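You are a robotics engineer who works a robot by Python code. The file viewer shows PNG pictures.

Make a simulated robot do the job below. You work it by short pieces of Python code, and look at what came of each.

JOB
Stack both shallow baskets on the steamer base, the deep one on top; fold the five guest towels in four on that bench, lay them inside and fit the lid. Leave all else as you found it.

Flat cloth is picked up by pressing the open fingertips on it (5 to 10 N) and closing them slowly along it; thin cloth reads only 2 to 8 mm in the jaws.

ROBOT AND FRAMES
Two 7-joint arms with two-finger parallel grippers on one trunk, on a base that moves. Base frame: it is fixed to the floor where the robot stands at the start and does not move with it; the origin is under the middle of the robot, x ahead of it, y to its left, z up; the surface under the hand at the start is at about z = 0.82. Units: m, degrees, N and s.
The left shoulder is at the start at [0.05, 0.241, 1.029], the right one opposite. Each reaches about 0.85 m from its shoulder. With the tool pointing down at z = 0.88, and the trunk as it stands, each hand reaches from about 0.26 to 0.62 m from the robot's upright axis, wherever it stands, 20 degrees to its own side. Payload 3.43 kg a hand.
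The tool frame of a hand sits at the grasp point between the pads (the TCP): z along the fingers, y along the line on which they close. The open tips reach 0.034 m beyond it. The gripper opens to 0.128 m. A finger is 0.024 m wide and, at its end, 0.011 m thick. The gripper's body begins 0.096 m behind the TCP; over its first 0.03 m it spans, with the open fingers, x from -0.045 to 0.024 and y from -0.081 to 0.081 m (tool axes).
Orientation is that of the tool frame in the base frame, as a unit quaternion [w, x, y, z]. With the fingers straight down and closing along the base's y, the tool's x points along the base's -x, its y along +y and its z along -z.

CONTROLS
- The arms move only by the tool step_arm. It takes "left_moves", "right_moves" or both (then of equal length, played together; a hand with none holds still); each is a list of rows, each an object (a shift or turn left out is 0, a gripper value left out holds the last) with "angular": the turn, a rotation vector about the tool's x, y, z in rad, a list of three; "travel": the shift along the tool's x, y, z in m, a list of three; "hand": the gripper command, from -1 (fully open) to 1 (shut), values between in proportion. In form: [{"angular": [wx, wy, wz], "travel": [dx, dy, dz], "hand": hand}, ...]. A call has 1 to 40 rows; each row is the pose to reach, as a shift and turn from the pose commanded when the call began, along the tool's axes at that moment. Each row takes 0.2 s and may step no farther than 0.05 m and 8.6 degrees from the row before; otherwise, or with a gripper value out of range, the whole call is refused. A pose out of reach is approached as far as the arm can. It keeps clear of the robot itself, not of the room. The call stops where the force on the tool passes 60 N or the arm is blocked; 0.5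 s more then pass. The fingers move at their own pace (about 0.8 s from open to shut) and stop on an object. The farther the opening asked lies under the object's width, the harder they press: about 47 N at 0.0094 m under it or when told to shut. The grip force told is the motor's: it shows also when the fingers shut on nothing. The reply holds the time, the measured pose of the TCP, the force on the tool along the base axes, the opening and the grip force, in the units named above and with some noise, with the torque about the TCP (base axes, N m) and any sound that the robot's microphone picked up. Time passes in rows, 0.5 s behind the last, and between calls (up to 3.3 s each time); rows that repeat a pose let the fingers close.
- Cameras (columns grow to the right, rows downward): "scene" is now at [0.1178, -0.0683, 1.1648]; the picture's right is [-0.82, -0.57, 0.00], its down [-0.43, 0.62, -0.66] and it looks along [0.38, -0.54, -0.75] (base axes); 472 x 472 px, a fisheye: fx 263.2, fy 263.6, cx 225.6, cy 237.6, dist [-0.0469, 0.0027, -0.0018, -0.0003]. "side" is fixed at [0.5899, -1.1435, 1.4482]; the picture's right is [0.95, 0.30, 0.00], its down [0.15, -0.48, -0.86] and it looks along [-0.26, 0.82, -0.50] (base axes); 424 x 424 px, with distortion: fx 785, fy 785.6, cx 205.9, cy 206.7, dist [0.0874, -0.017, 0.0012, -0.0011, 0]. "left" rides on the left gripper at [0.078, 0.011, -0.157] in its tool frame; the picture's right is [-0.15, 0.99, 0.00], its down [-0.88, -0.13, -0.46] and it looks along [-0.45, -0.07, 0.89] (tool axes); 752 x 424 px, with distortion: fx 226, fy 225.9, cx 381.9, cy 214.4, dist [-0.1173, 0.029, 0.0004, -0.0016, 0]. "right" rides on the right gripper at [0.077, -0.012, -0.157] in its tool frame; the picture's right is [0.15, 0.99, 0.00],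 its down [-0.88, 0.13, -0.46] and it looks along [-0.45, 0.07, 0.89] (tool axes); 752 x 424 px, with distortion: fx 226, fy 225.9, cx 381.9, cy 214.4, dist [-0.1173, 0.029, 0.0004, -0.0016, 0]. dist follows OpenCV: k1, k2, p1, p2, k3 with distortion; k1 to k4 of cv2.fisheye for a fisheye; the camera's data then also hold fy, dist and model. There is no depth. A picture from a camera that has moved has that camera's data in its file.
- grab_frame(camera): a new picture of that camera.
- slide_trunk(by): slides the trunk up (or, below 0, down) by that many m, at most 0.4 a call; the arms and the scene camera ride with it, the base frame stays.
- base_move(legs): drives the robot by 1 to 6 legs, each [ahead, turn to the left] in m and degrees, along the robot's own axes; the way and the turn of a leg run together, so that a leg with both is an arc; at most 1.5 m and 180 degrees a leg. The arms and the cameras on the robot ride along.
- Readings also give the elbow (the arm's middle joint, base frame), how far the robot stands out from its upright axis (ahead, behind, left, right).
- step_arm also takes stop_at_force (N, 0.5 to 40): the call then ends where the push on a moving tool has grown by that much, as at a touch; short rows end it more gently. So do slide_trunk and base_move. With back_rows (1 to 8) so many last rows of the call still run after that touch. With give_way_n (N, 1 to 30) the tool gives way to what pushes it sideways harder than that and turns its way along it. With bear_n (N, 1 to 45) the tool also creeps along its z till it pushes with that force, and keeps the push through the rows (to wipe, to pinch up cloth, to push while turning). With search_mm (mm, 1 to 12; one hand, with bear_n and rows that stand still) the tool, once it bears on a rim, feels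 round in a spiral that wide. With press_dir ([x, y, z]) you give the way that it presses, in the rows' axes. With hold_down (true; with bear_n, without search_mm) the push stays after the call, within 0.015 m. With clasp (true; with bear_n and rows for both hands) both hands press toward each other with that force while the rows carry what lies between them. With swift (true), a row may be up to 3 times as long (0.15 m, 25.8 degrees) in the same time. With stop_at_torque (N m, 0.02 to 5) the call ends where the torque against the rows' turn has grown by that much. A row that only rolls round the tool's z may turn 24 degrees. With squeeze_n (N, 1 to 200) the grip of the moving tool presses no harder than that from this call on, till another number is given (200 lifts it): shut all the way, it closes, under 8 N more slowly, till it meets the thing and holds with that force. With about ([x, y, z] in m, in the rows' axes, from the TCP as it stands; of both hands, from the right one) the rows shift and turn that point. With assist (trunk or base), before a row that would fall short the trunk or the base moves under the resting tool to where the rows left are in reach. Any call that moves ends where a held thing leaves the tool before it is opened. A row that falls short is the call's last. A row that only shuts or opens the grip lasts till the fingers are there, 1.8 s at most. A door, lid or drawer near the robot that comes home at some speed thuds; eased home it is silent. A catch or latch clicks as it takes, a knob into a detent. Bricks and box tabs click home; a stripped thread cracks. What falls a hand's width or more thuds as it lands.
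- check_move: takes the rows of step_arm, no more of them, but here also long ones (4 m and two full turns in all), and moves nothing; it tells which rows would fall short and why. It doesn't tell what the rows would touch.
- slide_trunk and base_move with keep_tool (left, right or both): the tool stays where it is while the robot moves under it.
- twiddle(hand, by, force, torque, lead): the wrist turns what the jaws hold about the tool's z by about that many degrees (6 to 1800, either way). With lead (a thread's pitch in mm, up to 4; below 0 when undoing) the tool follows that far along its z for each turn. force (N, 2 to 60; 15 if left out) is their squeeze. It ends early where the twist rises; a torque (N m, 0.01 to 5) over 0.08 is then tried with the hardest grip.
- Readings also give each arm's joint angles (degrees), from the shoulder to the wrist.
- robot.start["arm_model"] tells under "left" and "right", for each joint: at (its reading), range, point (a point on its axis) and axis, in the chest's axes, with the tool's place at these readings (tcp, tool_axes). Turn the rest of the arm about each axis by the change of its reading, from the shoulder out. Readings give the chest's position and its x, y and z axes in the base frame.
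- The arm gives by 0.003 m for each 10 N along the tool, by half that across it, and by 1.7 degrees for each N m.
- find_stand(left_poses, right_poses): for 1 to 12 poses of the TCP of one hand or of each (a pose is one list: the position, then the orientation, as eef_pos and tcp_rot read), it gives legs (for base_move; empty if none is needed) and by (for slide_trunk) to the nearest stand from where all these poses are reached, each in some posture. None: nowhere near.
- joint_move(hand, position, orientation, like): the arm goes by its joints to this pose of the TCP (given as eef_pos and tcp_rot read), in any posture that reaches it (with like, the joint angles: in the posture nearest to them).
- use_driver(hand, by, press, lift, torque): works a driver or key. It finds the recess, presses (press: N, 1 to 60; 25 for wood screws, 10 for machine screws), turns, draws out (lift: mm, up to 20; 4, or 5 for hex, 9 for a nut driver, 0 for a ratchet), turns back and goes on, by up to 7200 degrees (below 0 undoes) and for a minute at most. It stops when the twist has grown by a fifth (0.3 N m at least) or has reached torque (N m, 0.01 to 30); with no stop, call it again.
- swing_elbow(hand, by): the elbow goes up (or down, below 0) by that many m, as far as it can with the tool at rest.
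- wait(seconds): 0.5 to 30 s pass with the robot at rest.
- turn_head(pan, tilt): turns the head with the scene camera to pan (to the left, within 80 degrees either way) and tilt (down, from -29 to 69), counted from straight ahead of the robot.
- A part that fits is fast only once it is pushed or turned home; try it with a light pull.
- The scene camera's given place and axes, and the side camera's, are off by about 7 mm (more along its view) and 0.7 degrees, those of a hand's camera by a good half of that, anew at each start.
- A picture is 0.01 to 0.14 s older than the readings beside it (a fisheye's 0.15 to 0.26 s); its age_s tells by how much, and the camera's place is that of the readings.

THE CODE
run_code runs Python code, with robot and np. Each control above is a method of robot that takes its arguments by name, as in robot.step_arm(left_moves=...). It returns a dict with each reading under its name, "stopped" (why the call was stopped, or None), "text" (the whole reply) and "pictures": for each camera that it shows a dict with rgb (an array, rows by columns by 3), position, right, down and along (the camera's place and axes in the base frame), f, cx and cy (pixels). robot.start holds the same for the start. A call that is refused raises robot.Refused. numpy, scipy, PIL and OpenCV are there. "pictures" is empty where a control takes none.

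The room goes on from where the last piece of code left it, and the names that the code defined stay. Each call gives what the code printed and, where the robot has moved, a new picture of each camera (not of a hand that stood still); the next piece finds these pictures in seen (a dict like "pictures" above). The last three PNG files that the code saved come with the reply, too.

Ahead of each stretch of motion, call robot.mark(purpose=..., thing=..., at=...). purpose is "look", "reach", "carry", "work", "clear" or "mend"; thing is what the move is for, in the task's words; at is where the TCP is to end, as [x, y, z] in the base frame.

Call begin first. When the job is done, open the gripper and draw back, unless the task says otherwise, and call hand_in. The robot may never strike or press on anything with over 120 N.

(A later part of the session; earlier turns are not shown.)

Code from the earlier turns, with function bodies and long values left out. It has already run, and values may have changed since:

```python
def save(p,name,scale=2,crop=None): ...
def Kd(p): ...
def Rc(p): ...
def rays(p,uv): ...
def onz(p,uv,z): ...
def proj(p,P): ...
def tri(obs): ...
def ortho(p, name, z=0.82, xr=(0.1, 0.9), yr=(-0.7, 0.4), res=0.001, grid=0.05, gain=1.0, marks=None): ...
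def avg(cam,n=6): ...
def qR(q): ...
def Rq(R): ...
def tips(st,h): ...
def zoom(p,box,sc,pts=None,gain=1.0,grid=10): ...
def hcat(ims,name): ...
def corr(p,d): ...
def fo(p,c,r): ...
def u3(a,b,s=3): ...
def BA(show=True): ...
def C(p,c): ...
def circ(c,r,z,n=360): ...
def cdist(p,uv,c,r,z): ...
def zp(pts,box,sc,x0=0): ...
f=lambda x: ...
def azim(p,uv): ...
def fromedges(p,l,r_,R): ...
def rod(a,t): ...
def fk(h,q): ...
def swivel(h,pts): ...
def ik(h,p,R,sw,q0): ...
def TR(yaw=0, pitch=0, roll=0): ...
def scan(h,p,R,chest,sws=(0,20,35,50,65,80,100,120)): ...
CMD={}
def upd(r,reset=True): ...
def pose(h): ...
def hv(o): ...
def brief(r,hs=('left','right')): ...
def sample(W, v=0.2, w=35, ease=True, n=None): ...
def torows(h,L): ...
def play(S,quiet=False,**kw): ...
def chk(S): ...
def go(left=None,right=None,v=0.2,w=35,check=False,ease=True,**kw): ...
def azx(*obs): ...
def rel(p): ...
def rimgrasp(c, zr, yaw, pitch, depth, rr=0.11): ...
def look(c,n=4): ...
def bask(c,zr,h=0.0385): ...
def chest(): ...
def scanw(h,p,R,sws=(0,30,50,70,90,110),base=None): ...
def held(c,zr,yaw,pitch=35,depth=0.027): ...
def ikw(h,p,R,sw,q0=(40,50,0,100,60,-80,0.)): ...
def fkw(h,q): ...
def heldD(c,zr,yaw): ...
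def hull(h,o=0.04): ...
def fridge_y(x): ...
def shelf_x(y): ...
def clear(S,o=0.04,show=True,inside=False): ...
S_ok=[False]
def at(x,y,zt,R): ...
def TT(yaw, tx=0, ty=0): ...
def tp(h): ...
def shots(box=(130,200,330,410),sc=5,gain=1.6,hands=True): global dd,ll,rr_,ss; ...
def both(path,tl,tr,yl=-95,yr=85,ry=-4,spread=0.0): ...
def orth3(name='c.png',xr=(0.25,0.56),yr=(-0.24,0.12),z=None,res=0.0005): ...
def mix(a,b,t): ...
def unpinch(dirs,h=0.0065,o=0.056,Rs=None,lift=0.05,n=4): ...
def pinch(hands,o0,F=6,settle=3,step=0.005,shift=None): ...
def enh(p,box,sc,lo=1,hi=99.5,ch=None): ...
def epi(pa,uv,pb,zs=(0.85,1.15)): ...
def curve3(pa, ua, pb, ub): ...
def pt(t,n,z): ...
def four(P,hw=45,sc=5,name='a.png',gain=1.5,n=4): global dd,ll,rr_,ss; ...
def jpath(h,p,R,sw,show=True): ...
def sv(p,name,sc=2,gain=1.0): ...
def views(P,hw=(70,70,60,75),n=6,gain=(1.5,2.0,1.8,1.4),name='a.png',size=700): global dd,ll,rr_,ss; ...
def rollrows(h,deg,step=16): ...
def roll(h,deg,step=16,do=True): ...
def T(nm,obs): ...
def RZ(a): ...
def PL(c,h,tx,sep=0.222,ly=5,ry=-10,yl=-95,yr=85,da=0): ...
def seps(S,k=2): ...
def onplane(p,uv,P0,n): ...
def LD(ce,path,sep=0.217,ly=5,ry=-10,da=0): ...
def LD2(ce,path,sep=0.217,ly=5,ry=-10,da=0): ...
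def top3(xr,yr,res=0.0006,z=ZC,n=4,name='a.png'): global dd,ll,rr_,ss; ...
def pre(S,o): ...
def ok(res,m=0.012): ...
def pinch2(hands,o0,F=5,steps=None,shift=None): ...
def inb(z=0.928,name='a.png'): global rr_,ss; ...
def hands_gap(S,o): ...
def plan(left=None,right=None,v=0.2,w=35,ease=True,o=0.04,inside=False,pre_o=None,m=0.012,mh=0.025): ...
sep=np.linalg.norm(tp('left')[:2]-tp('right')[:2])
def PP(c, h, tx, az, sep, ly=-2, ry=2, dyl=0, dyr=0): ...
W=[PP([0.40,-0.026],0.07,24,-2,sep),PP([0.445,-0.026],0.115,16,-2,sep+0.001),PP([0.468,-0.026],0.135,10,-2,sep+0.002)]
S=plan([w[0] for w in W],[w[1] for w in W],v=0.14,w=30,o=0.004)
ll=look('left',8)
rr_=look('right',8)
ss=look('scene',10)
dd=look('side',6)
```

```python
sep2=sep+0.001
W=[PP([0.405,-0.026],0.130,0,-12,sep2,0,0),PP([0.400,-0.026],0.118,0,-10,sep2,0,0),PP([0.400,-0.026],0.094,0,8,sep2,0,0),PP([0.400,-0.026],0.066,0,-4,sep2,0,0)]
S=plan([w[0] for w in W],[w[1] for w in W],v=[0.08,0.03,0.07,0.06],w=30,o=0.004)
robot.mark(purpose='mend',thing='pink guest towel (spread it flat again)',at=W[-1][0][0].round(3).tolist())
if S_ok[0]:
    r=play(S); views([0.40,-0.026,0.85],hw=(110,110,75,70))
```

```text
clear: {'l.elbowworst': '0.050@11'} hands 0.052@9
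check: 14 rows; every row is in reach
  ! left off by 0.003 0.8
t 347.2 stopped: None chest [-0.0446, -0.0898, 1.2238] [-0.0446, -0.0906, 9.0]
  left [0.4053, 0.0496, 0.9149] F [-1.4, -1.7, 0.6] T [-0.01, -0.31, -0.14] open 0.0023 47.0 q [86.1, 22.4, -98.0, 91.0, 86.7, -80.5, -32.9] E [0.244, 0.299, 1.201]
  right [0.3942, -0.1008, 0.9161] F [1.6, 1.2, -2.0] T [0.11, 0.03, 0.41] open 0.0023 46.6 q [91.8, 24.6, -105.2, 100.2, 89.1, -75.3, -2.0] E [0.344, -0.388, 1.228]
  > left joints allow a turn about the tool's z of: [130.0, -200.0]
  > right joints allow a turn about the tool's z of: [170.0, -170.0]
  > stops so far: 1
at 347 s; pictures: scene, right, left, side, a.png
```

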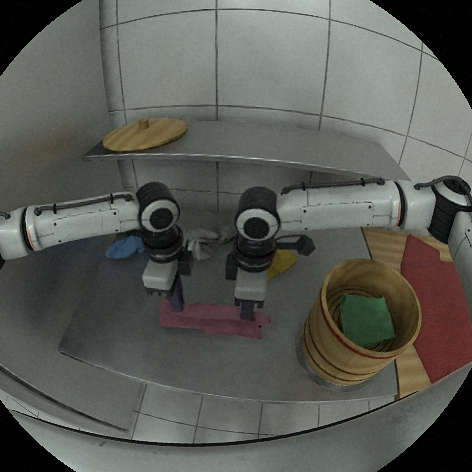

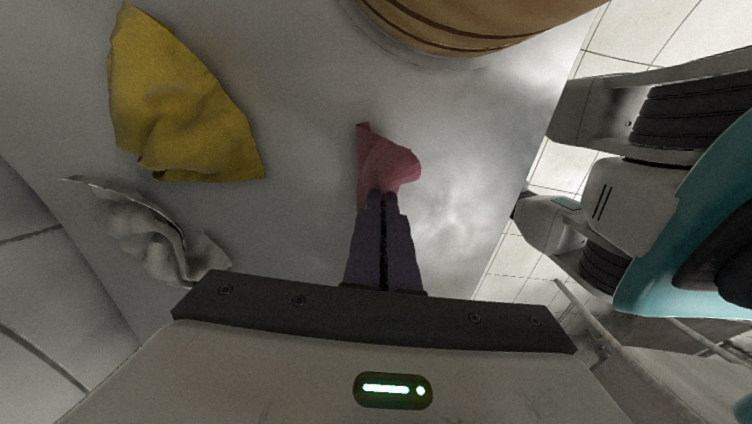

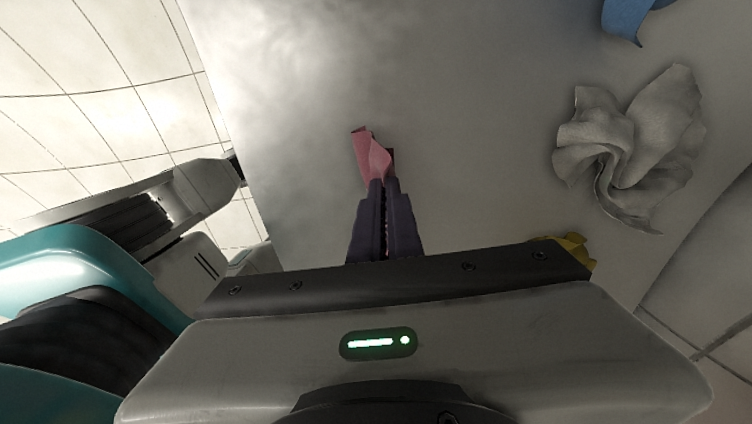

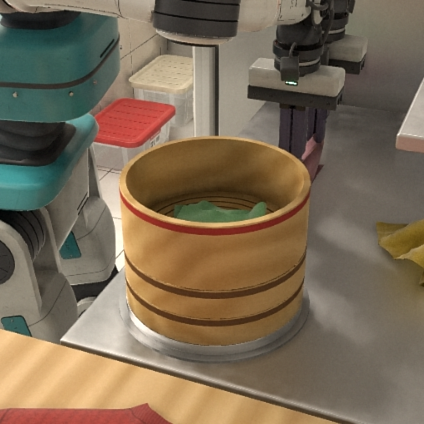

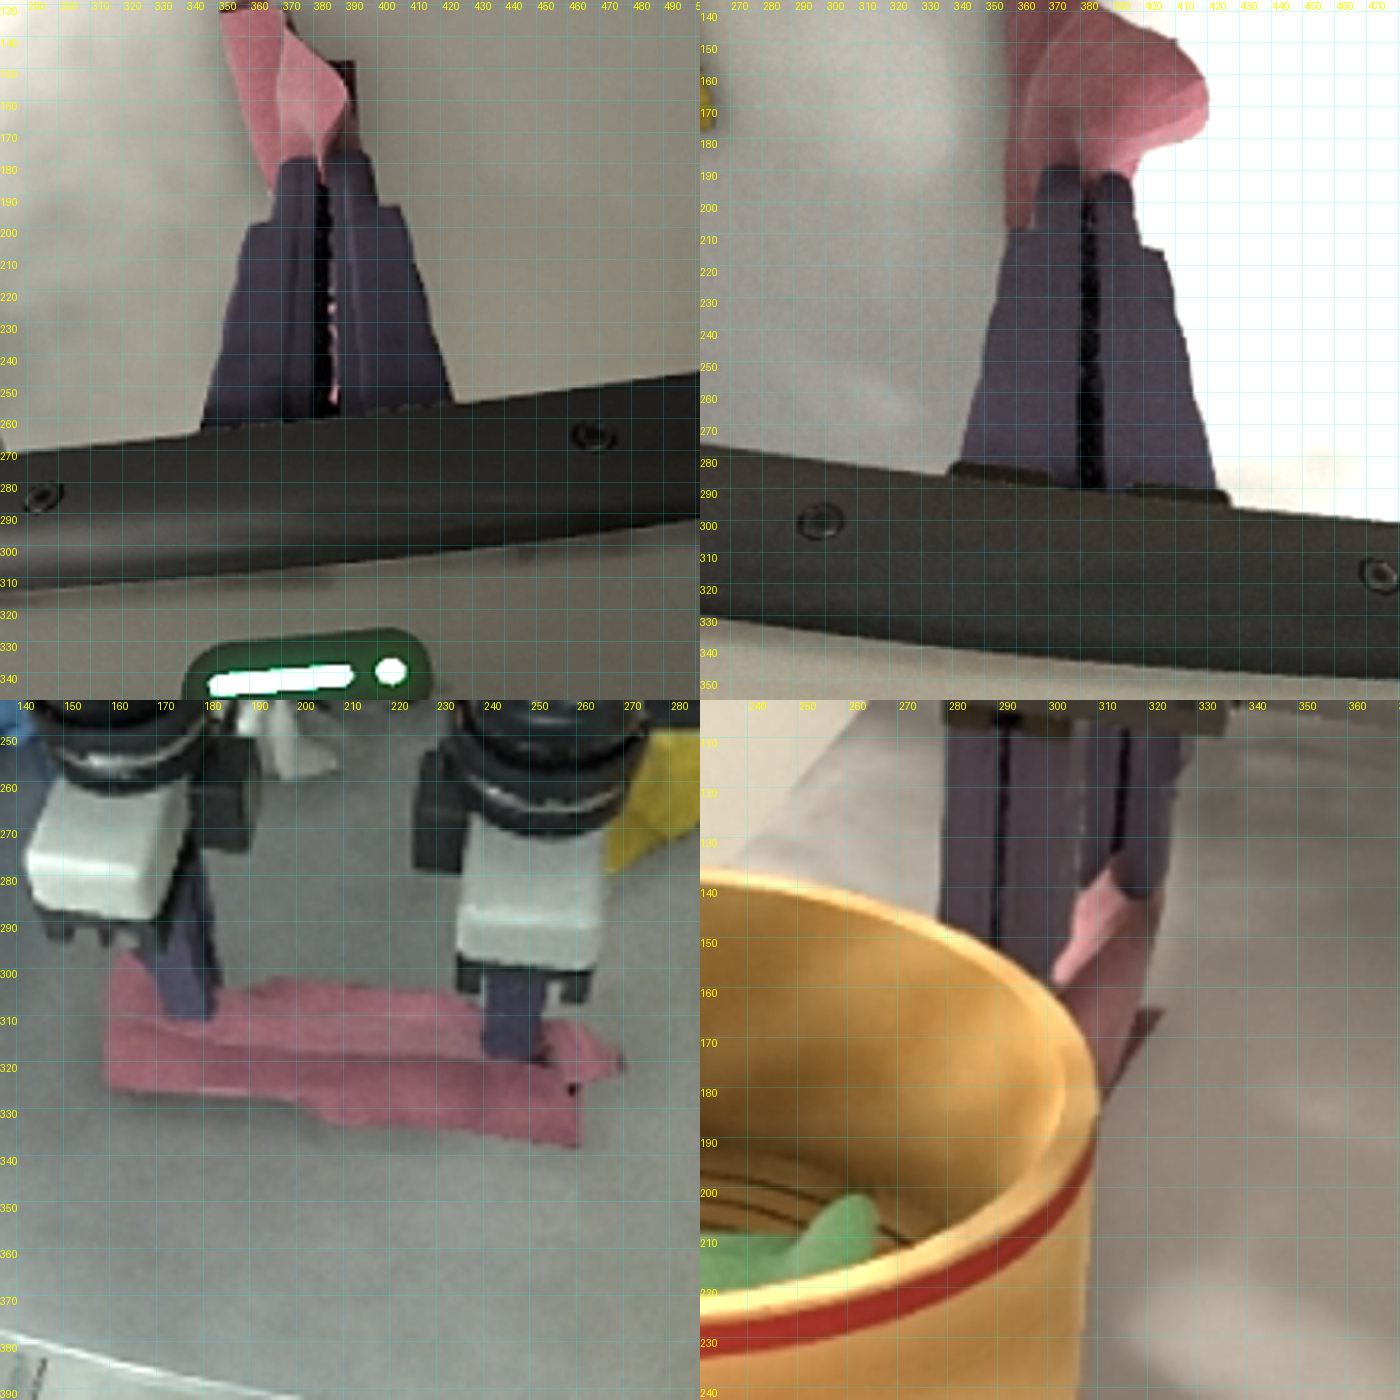

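```python
a,b=PP([0.44,-0.03],0.16,5,-4,sep2,0,0)
S=plan([a],[b],v=0.14,w=30,o=0.004)
if S_ok[0]:
    r=play(S,quiet=True)
    WL=[at(0.455,0.035,1.02,TT(-85,8)),at(0.48,0.02,1.08,TT(-40,14)),at(0.50,0.0,1.11,TT(15,18))]
    WR=[at(0.44,-0.125,1.02,TT(75,10)),at(0.46,-0.165,1.05,TT(50,30,6)),at(0.475,-0.165,1.02,TR(22,50))]
    S=plan(WL,WR,v=0.15,w=38,o=0.03,pre_o={'left':None,'right':0.03})
    robot.mark(purpose='mend',thing='pink guest towel (take it by its corners)',at=WL[-1][0].round(3).tolist())
    if S_ok[0]: r=play(S)
```

```text
clear: {'l.elbowworst': '0.058@1'} hands 0.054@5
check: 5 rows; every row is in reach
clear: {'r.stack': '0.057@17'} hands 0.054@1
check: 17 rows; every row is in reach
t 352.9 stopped: None chest [-0.0447, -0.0897, 1.225] [-0.0446, -0.0906, 9.0]
  left [0.4894, -0.001, 1.1428] F [0.7, -0.9, 1.1] T [0.3, 0.27, -0.19] open 0.0023 46.8 q [106.8, 12.2, -87.2, 79.2, 89.6, -89.9, 73.6] E [0.253, 0.245, 1.315]
  right [0.4508, -0.1748, 1.0404] F [-0.5, -2.2, -2.6] T [0.31, -0.61, 0.52] open 0.0301 0.1 q [92.9, 57.2, -101.3, 137.9, 34.6, -68.2, 80.8] E [0.26, -0.54, 1.23]
  > left joints allow a turn about the tool's z of: [240.0, -100.0]
  > right joints allow a turn about the tool's z of: [170.0, -280.0]
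  > stops so far: 1
at 353 s; pictures: scene, right, left, side
```

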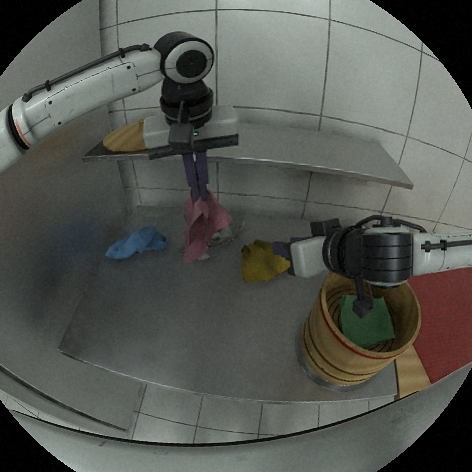

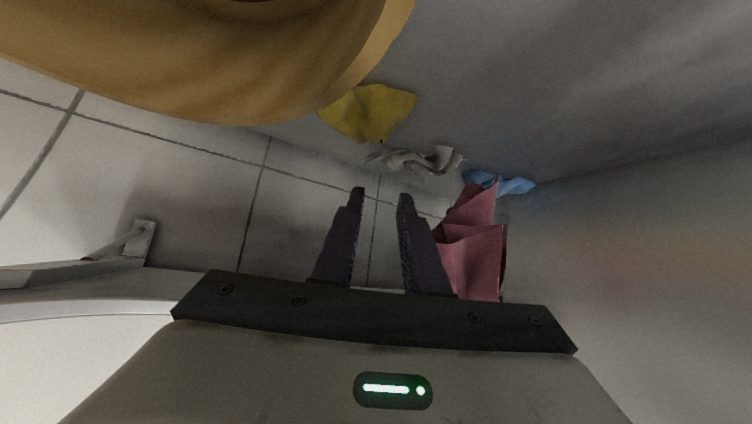

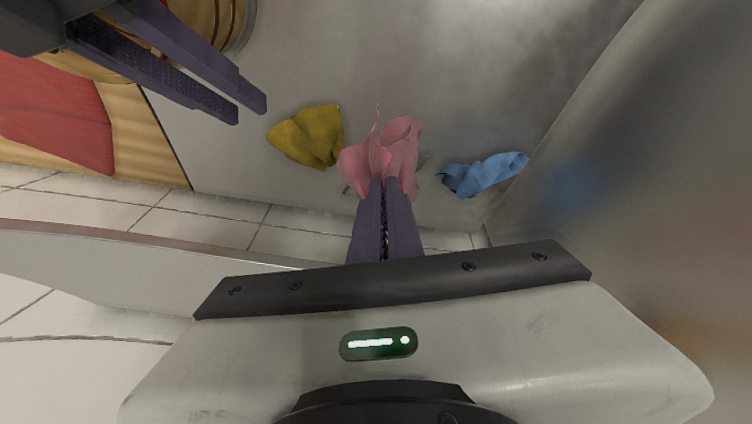

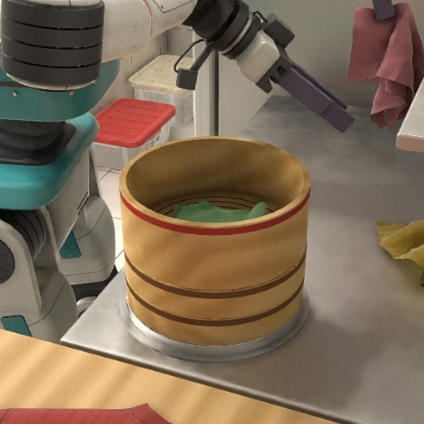

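```python
views([0.48,0.0,1.02],hw=(65,70,45,70),gain=(1.6,2.4,2.2,1.5))
```

```text
at 354 s; pictures: a.png
```

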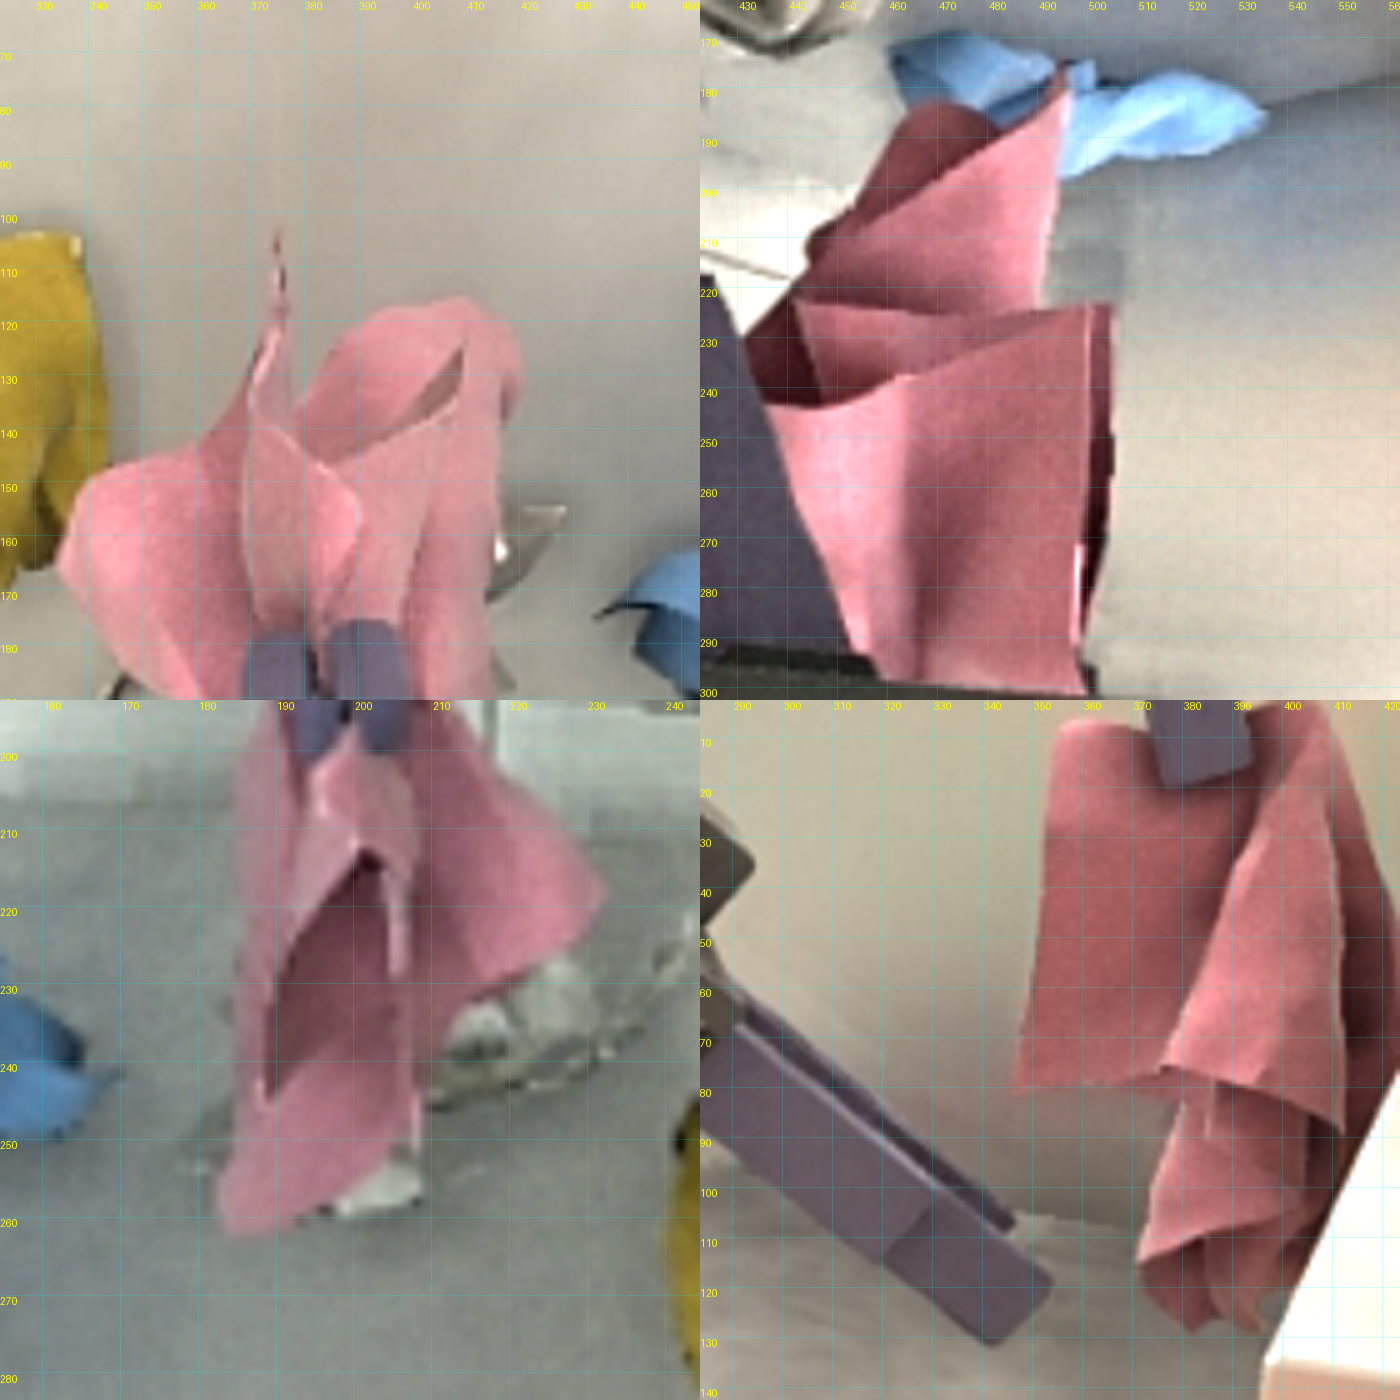

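```python
c1=T('c1',[(ll,(375,103)),(ss,(208,251.5)),(dd,(345,81.5)),(rr_,(500.5,223.5))])
T('c2',[(ss,(188.5,245)),(rr_,(505,223)),(ll,(409.5,123))])
print(curve3(dd,[(345,81.5),(348,62),(351,40),(353,15)],ss,[(208,251.5),(207,238),(205.5,226),(204,215),(202,208)]))
print(curve3(dd,[(345,81.5),(355,80),(365,79),(374,77)],ll,[(375,103),(376,112),(374,122),(368,135),(362,143),(350,146)]))
```

```text
c1 [ 0.4565 -0.0187  1.0123] [0.0016 0.0017 0.0006 0.0011] | ll [375.6 101.6] rr [500.5 222.6] ss [208.3 250.7] dd [345.3  81.2]
c2 [0.4802 0.025  1.0017] [0.0005 0.0005 0.0008] | ll [410.2 122.8] rr [504.6 223.1] ss [188.8 245.1] dd [364.5  79.1]
[[ 0.456  -0.0181  1.0116  0.    ]
 [ 0.4577 -0.0175  1.0421  0.    ]
 [ 0.4589 -0.0157  1.075   0.    ]
 [ 0.4579 -0.0122  1.1107  0.    ]]
[[ 4.5700e-01 -1.9400e-02  1.0125e+00  9.0000e-04]
 [ 4.7050e-01 -1.7500e-02  1.0153e+00  0.0000e+00]
 [ 4.8530e-01 -2.1200e-02  1.0198e+00  0.0000e+00]
 [ 4.9860e-01 -2.8800e-02  1.0271e+00  0.0000e+00]]
at 354 s; pictures: none, as the robot has not moved
```

```python
R_=TR(12,77); g=c1+[0.0245,0.0015,0.010]
WR=[at(0.452,-0.095,1.025,TR(20,62)),at(*(g-0.043*R_[:,2]+[0,-0.002,0]),R_),at(*g,R_)]
S=plan(None,WR,v=[0.13,0.11,0.06],w=30,o=0.03)
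robot.mark(purpose='reach',thing='pink guest towel (corner)',at=WR[-1][0].round(3).tolist())
if S_ok[0]:
    r=play(S); views(g,hw=(50,50,35,50),gain=(1.6,2.4,2.2,1.5))
```

```text
clear: {'r.stack': '0.040@2'} hands 0.071@10
check: 11 rows; every row is in reach
t 356.7 stopped: None chest [-0.0447, -0.0898, 1.2251] [-0.0446, -0.0906, 9.0]
  right [0.4489, -0.0241, 1.0283] F [-1.0, -4.7, -3.2] T [0.15, -1.08, 0.96] open 0.0301 0.1 q [77.8, 15.1, -109.1, 119.8, -5.5, -102.0, 106.3] E [0.343, -0.338, 1.154]
  > right joints allow a turn about the tool's z of: [120.0, -150.0]
  > stops so far: 1
at 357 s; pictures: scene, right, side, a.png
```

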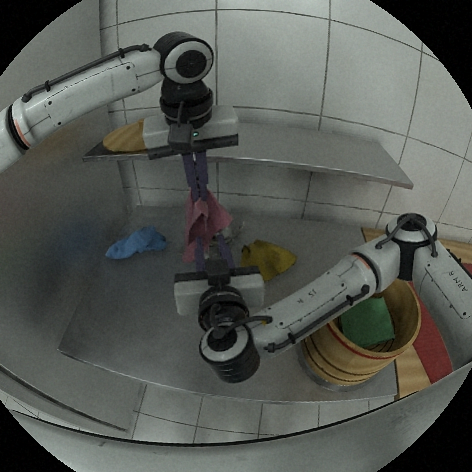

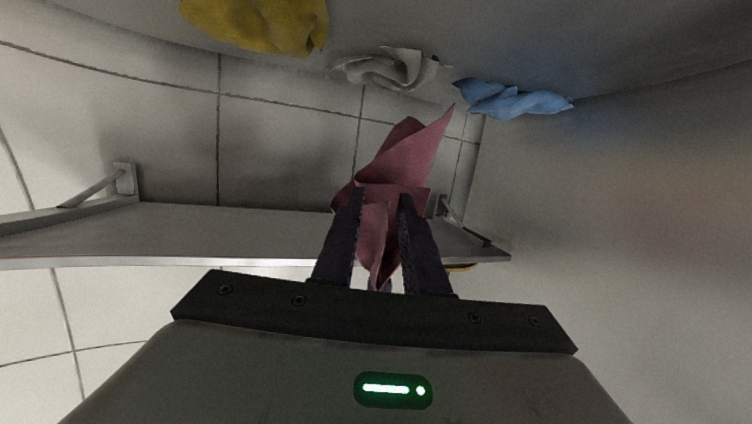

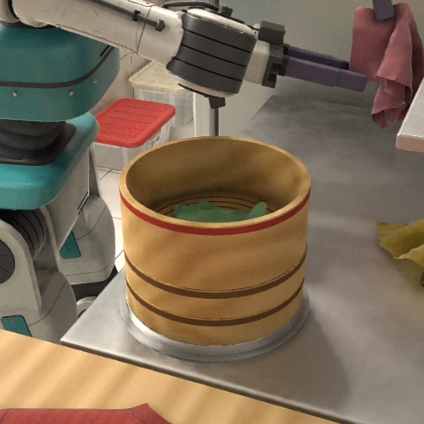

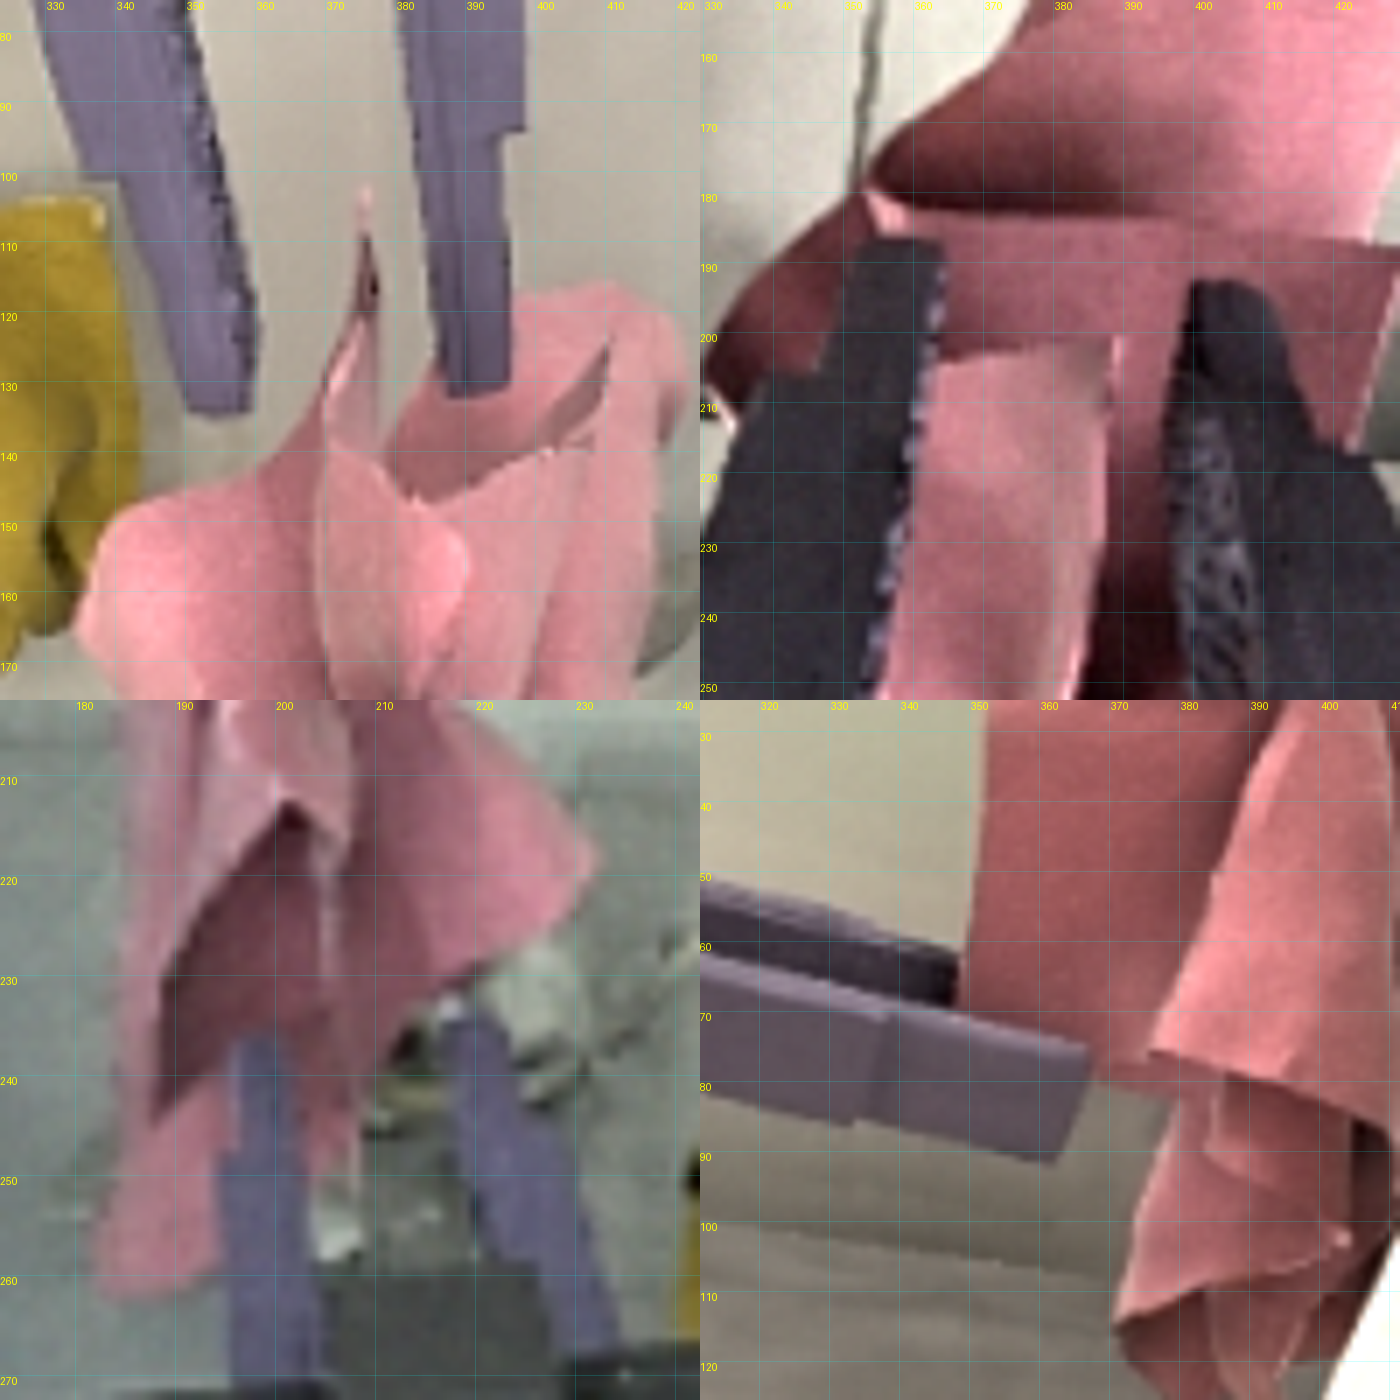

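```python
p,R=CMD['right']; S={'right':[(p+R[:,1]*0.002,R,0.0)]*2}
r=play(S)
WR=[at(0.487,-0.05,1.05,RZ(15)@TT(25,64)),at(0.505,-0.075,1.115,RZ(12)@TT(70,46))]
WL=[at(0.50,0.012,1.115,TT(5,15,-12)),at(0.495,0.012,1.11,TT(-10,18,-25))]
S=plan(WL,WR,v=0.12,w=35,o=0.004); seps(S,1)
```

```text
t 357.6 stopped: None chest [-0.0446, -0.0898, 1.2251] [-0.0446, -0.0906, 9.0]
  right [0.448, -0.0223, 1.0283] F [0.6, -4.3, -2.9] T [0.47, -0.89, 0.92] open 0.0018 47.3 q [77.6, 14.7, -109.0, 119.6, -5.5, -102.2, 106.2] E [0.343, -0.336, 1.153]
  > right joints allow a turn about the tool's z of: [120.0, -150.0]
  > stops so far: 1
clear: {'l.elbowworst': '0.022@12'} hands 0.049@12
check: 12 rows; every row is in reach
[0.099, 0.099, 0.1, 0.099, 0.098, 0.096, 0.094, 0.093, 0.093, 0.092, 0.093, 0.093]
at 358 s; pictures: scene, right, side
```

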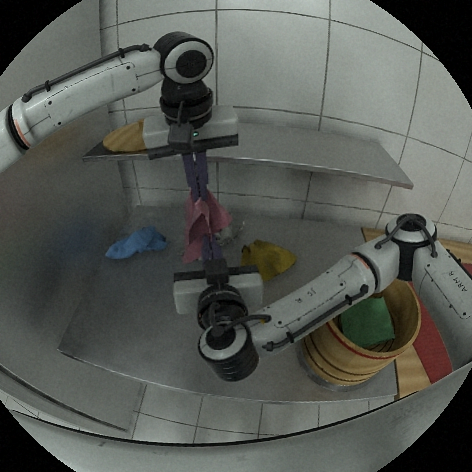

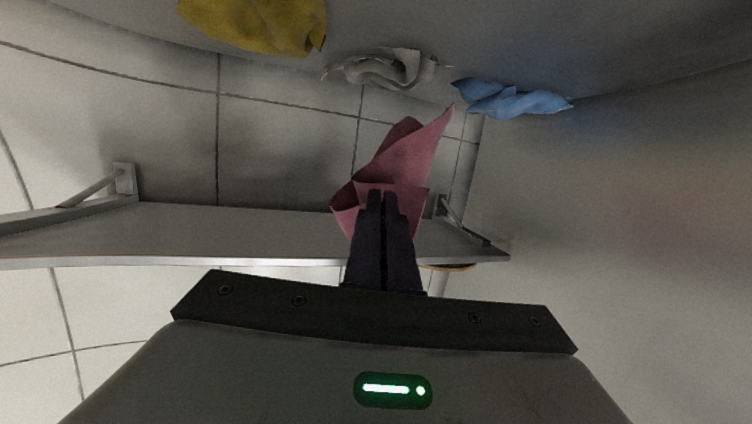

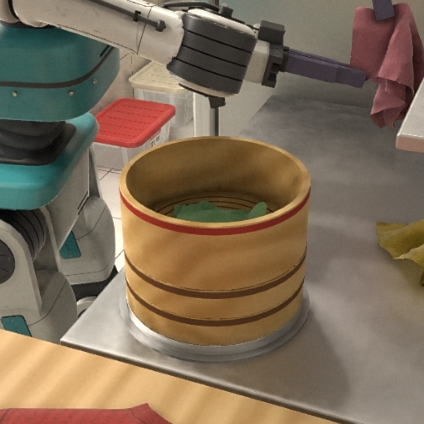

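```python
WR=[at(0.492,-0.055,1.085,RZ(15)@TT(25,64)),at(0.52,-0.085,1.185,RZ(12)@TT(70,46))]
WL=[at(0.50,0.005,1.148,TT(5,18,-12)),at(0.503,0.0,1.17,TT(-10,22,-25))]
S=plan(WL,WR,v=0.14,w=35,o=0.004); seps(S,1)
robot.mark(purpose='work',thing='pink guest towel (hang it by a corner)',at=WR[-1][0].round(3).tolist())
if S_ok[0]:
    r=play(S,quiet=True)
    WR=[at(0.53,-0.095,1.19,RZ(8)@TT(78,46)),at(0.54,-0.10,1.19,TT(85,45)),at(0.54,-0.10,1.19,TT(85,45))]
    WL=[at(0.495,0.025,1.17,TT(-10,26,-15)),at(0.475,0.04,1.12,TT(-8,40,-3)),at(0.465,0.035,1.05,TT(-5,52))]
    S=plan(WL,WR,v=0.13,w=35,o=0.03,pre_o={'left':0.03,'right':None})
    if S_ok[0]: r=play(S)
```

```text
clear: {'l.elbowworst': '0.034@12'} hands 0.043@12
check: 12 rows; every row is in reach
[0.099, 0.098, 0.098, 0.097, 0.093, 0.09, 0.088, 0.087, 0.088, 0.089, 0.091, 0.093]
clear: {'l.elbowworst': '0.016@8'} hands 0.022@5
check: 10 rows; every row is in reach
NOT OK
at 360 s; pictures: scene, right, left, side
```

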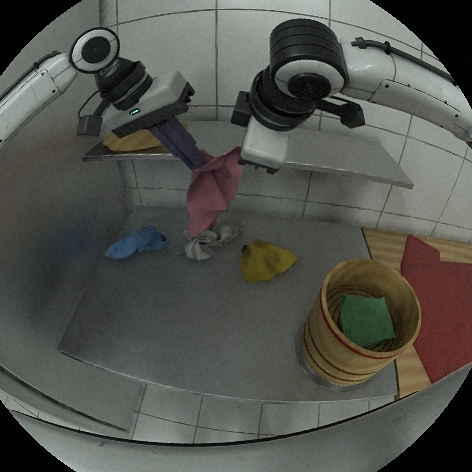

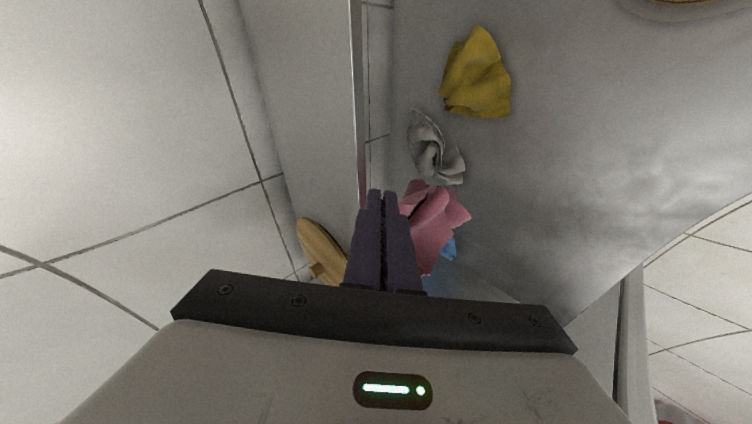

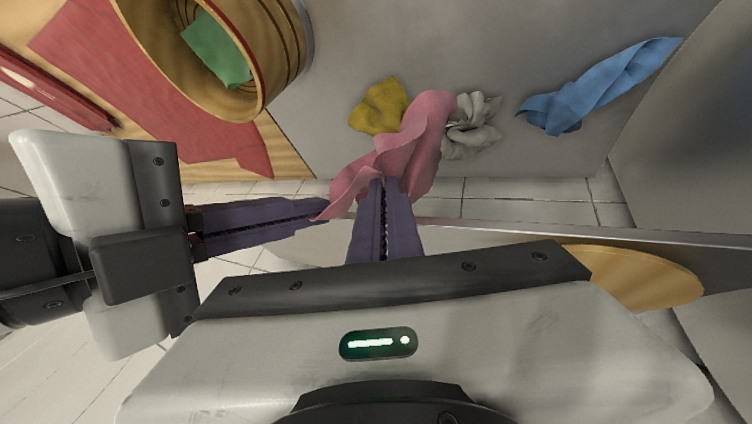

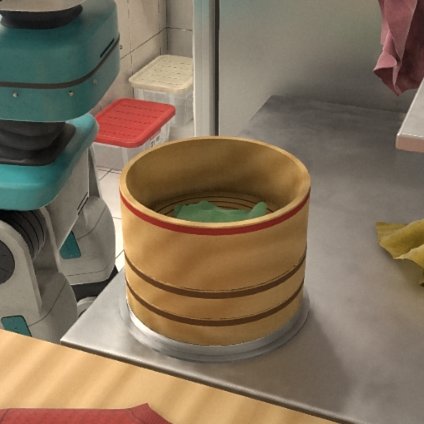

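```python
views([0.53,-0.09,1.03],hw=(100,100,75,95))
```

```text
at 361 s; pictures: a.png
```

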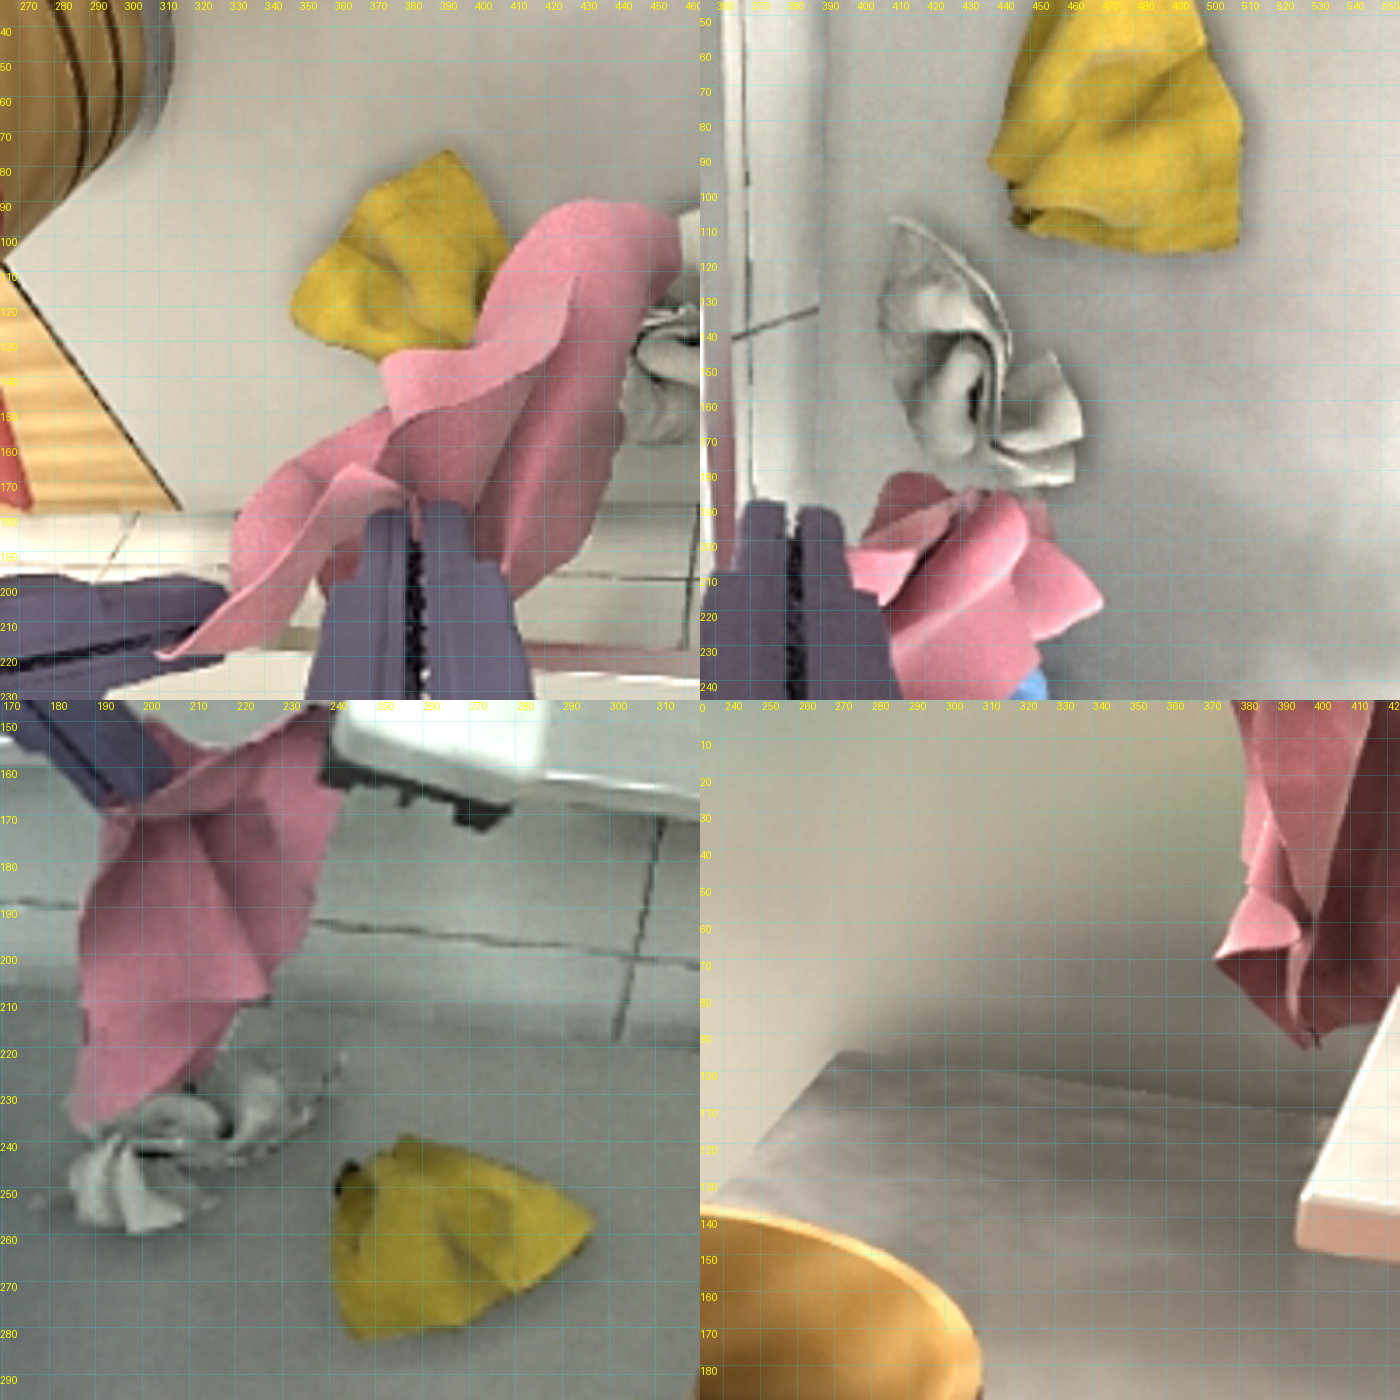

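```python
WR=[at(0.53,-0.10,1.19,RZ(12)@TT(72,46)),at(0.54,-0.11,1.19,RZ(6)@TT(79,45)),at(0.54,-0.10,1.19,TT(85,45))]
WL=[at(0.495,0.022,1.165,TT(-10,26,-20)),at(0.478,0.035,1.105,TT(-8,38,-9)),at(0.465,0.035,1.05,TT(-5,52))]
S=plan(WL,WR,v=0.13,w=35,o=0.03,pre_o={'left':0.03,'right':None})
if S_ok[0]: r=play(S)
```

```text
clear: {'l.elbowworst': '0.007@5'} hands 0.043@1
check: 8 rows; every row is in reach
t 364.8 stopped: None chest [-0.0445, -0.09, 1.2245] [-0.0446, -0.0906, 9.0]
  left [0.4377, 0.0342, 1.0714] F [0.0, -0.8, 1.2] T [0.17, 0.15, -0.01] open 0.0304 0.1 q [95.6, 29.5, -97.1, 127.1, 39.0, -85.1, 88.8] E [0.224, 0.332, 1.25]
  right [0.5165, -0.1004, 1.2126] F [1.4, -4.4, -3.4] T [0.65, -0.49, 0.67] open 0.0018 46.8 q [121.5, 25.4, -98.1, 103.4, 74.0, -85.4, 1.5] E [0.303, -0.398, 1.373]
  > left joints allow a turn about the tool's z of: [310.0, -160.0]
  > right joints allow a turn about the tool's z of: [180.0, -170.0]
  > stops so far: 1
at 365 s; pictures: scene, right, left, side
```

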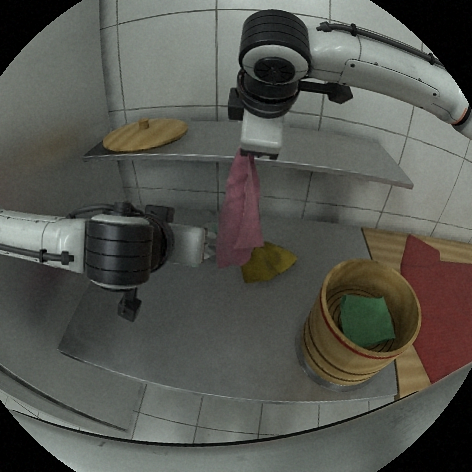

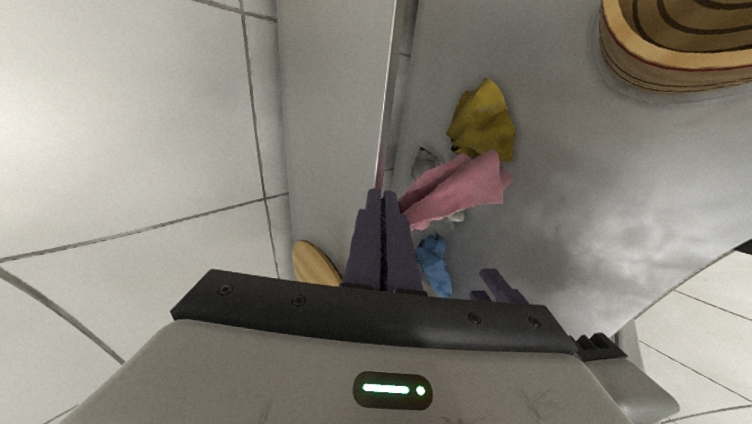

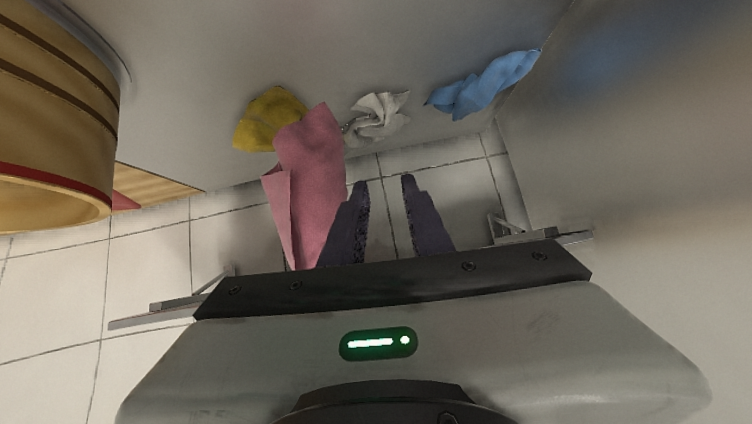

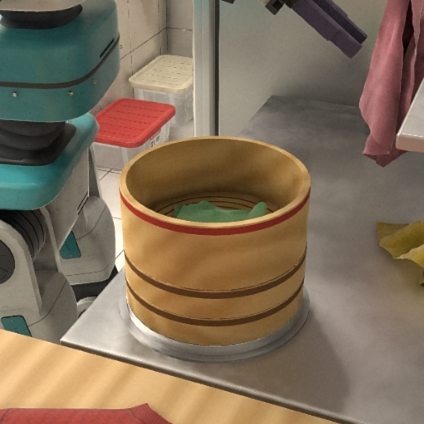

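```python
views([0.53,-0.09,1.03],hw=(100,100,75,95))
```

```text
at 368 s; pictures: a.png
```

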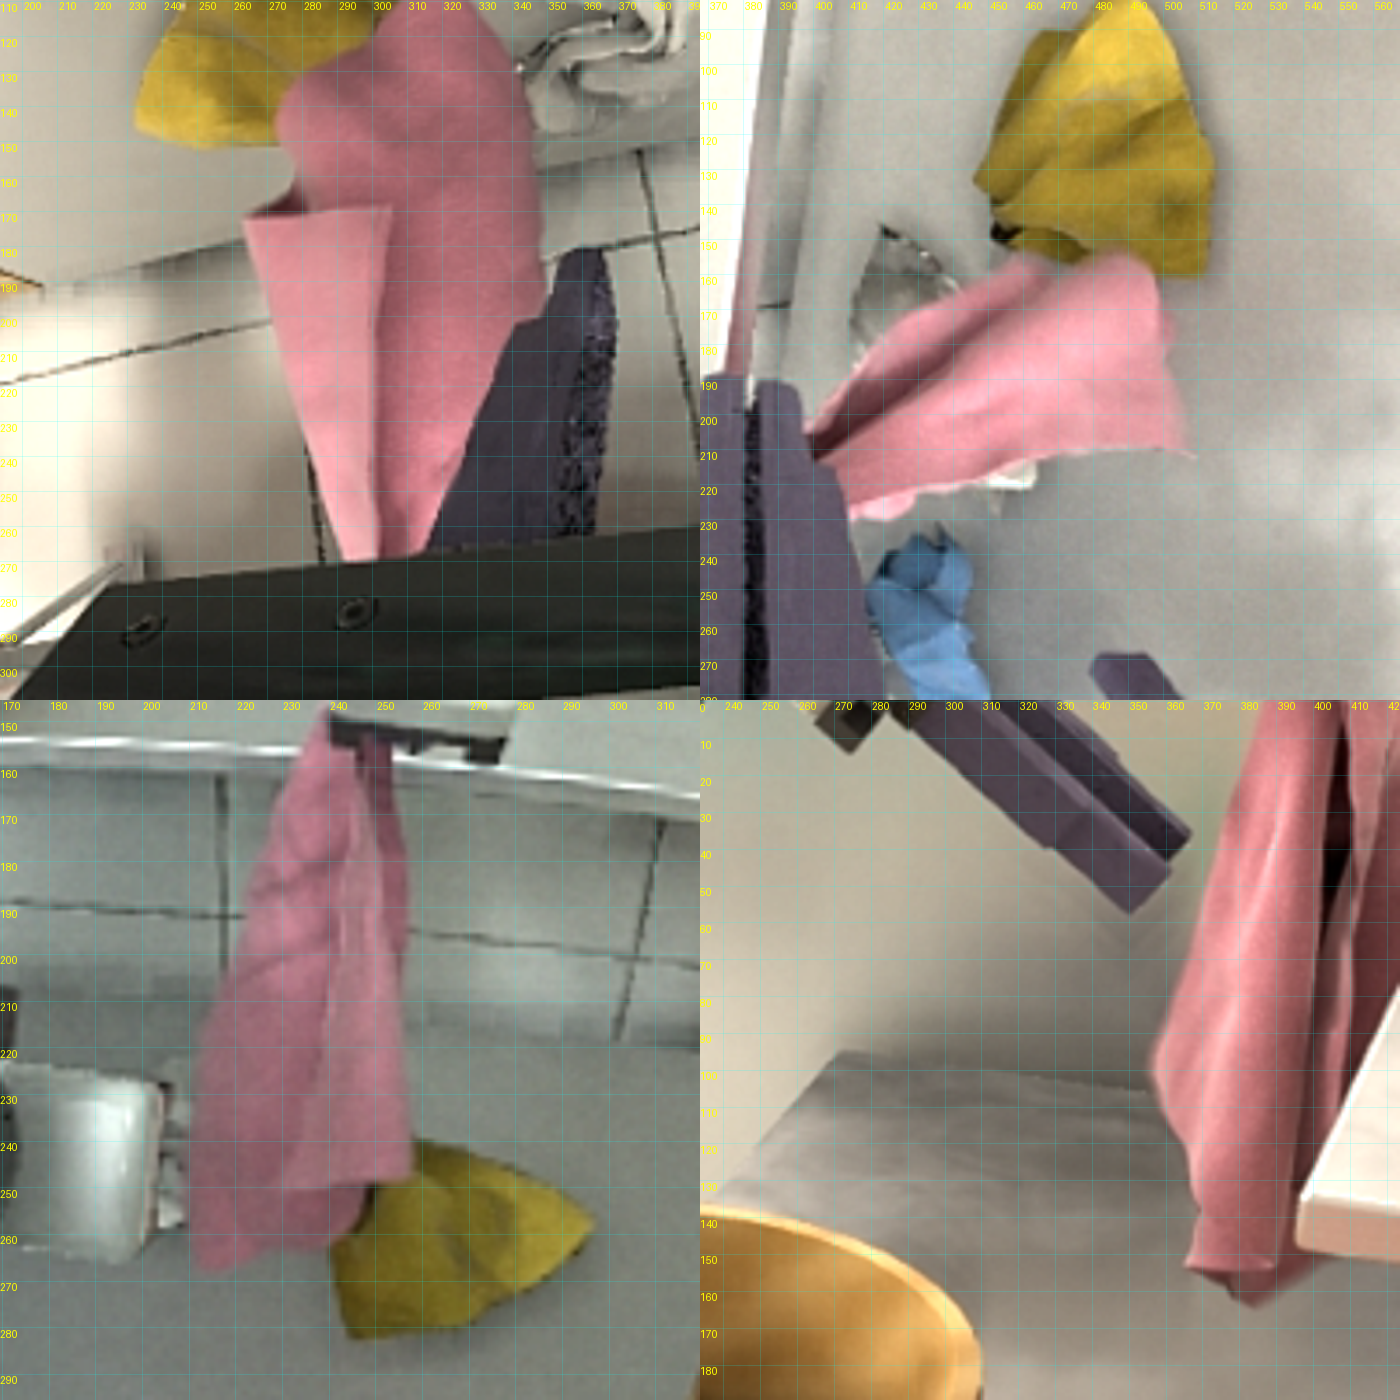

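```python
ll=look('left',6); rr_=look('right',6); ss=look('scene',10); dd=look('side',6)
hcat([zoom(ss,(200,145,270,275),7.5,None,2.2),zoom(ll,(250,95,360,275),5.4,None,1.9)],'a.png')
hcat([zoom(rr_,(390,140,525,245),6.5,None,1.7),zoom(dd,(345,0,424,175),4,None,1.5)],'b.png')
```

```text
at 371 s; pictures: a.png, b.png
```

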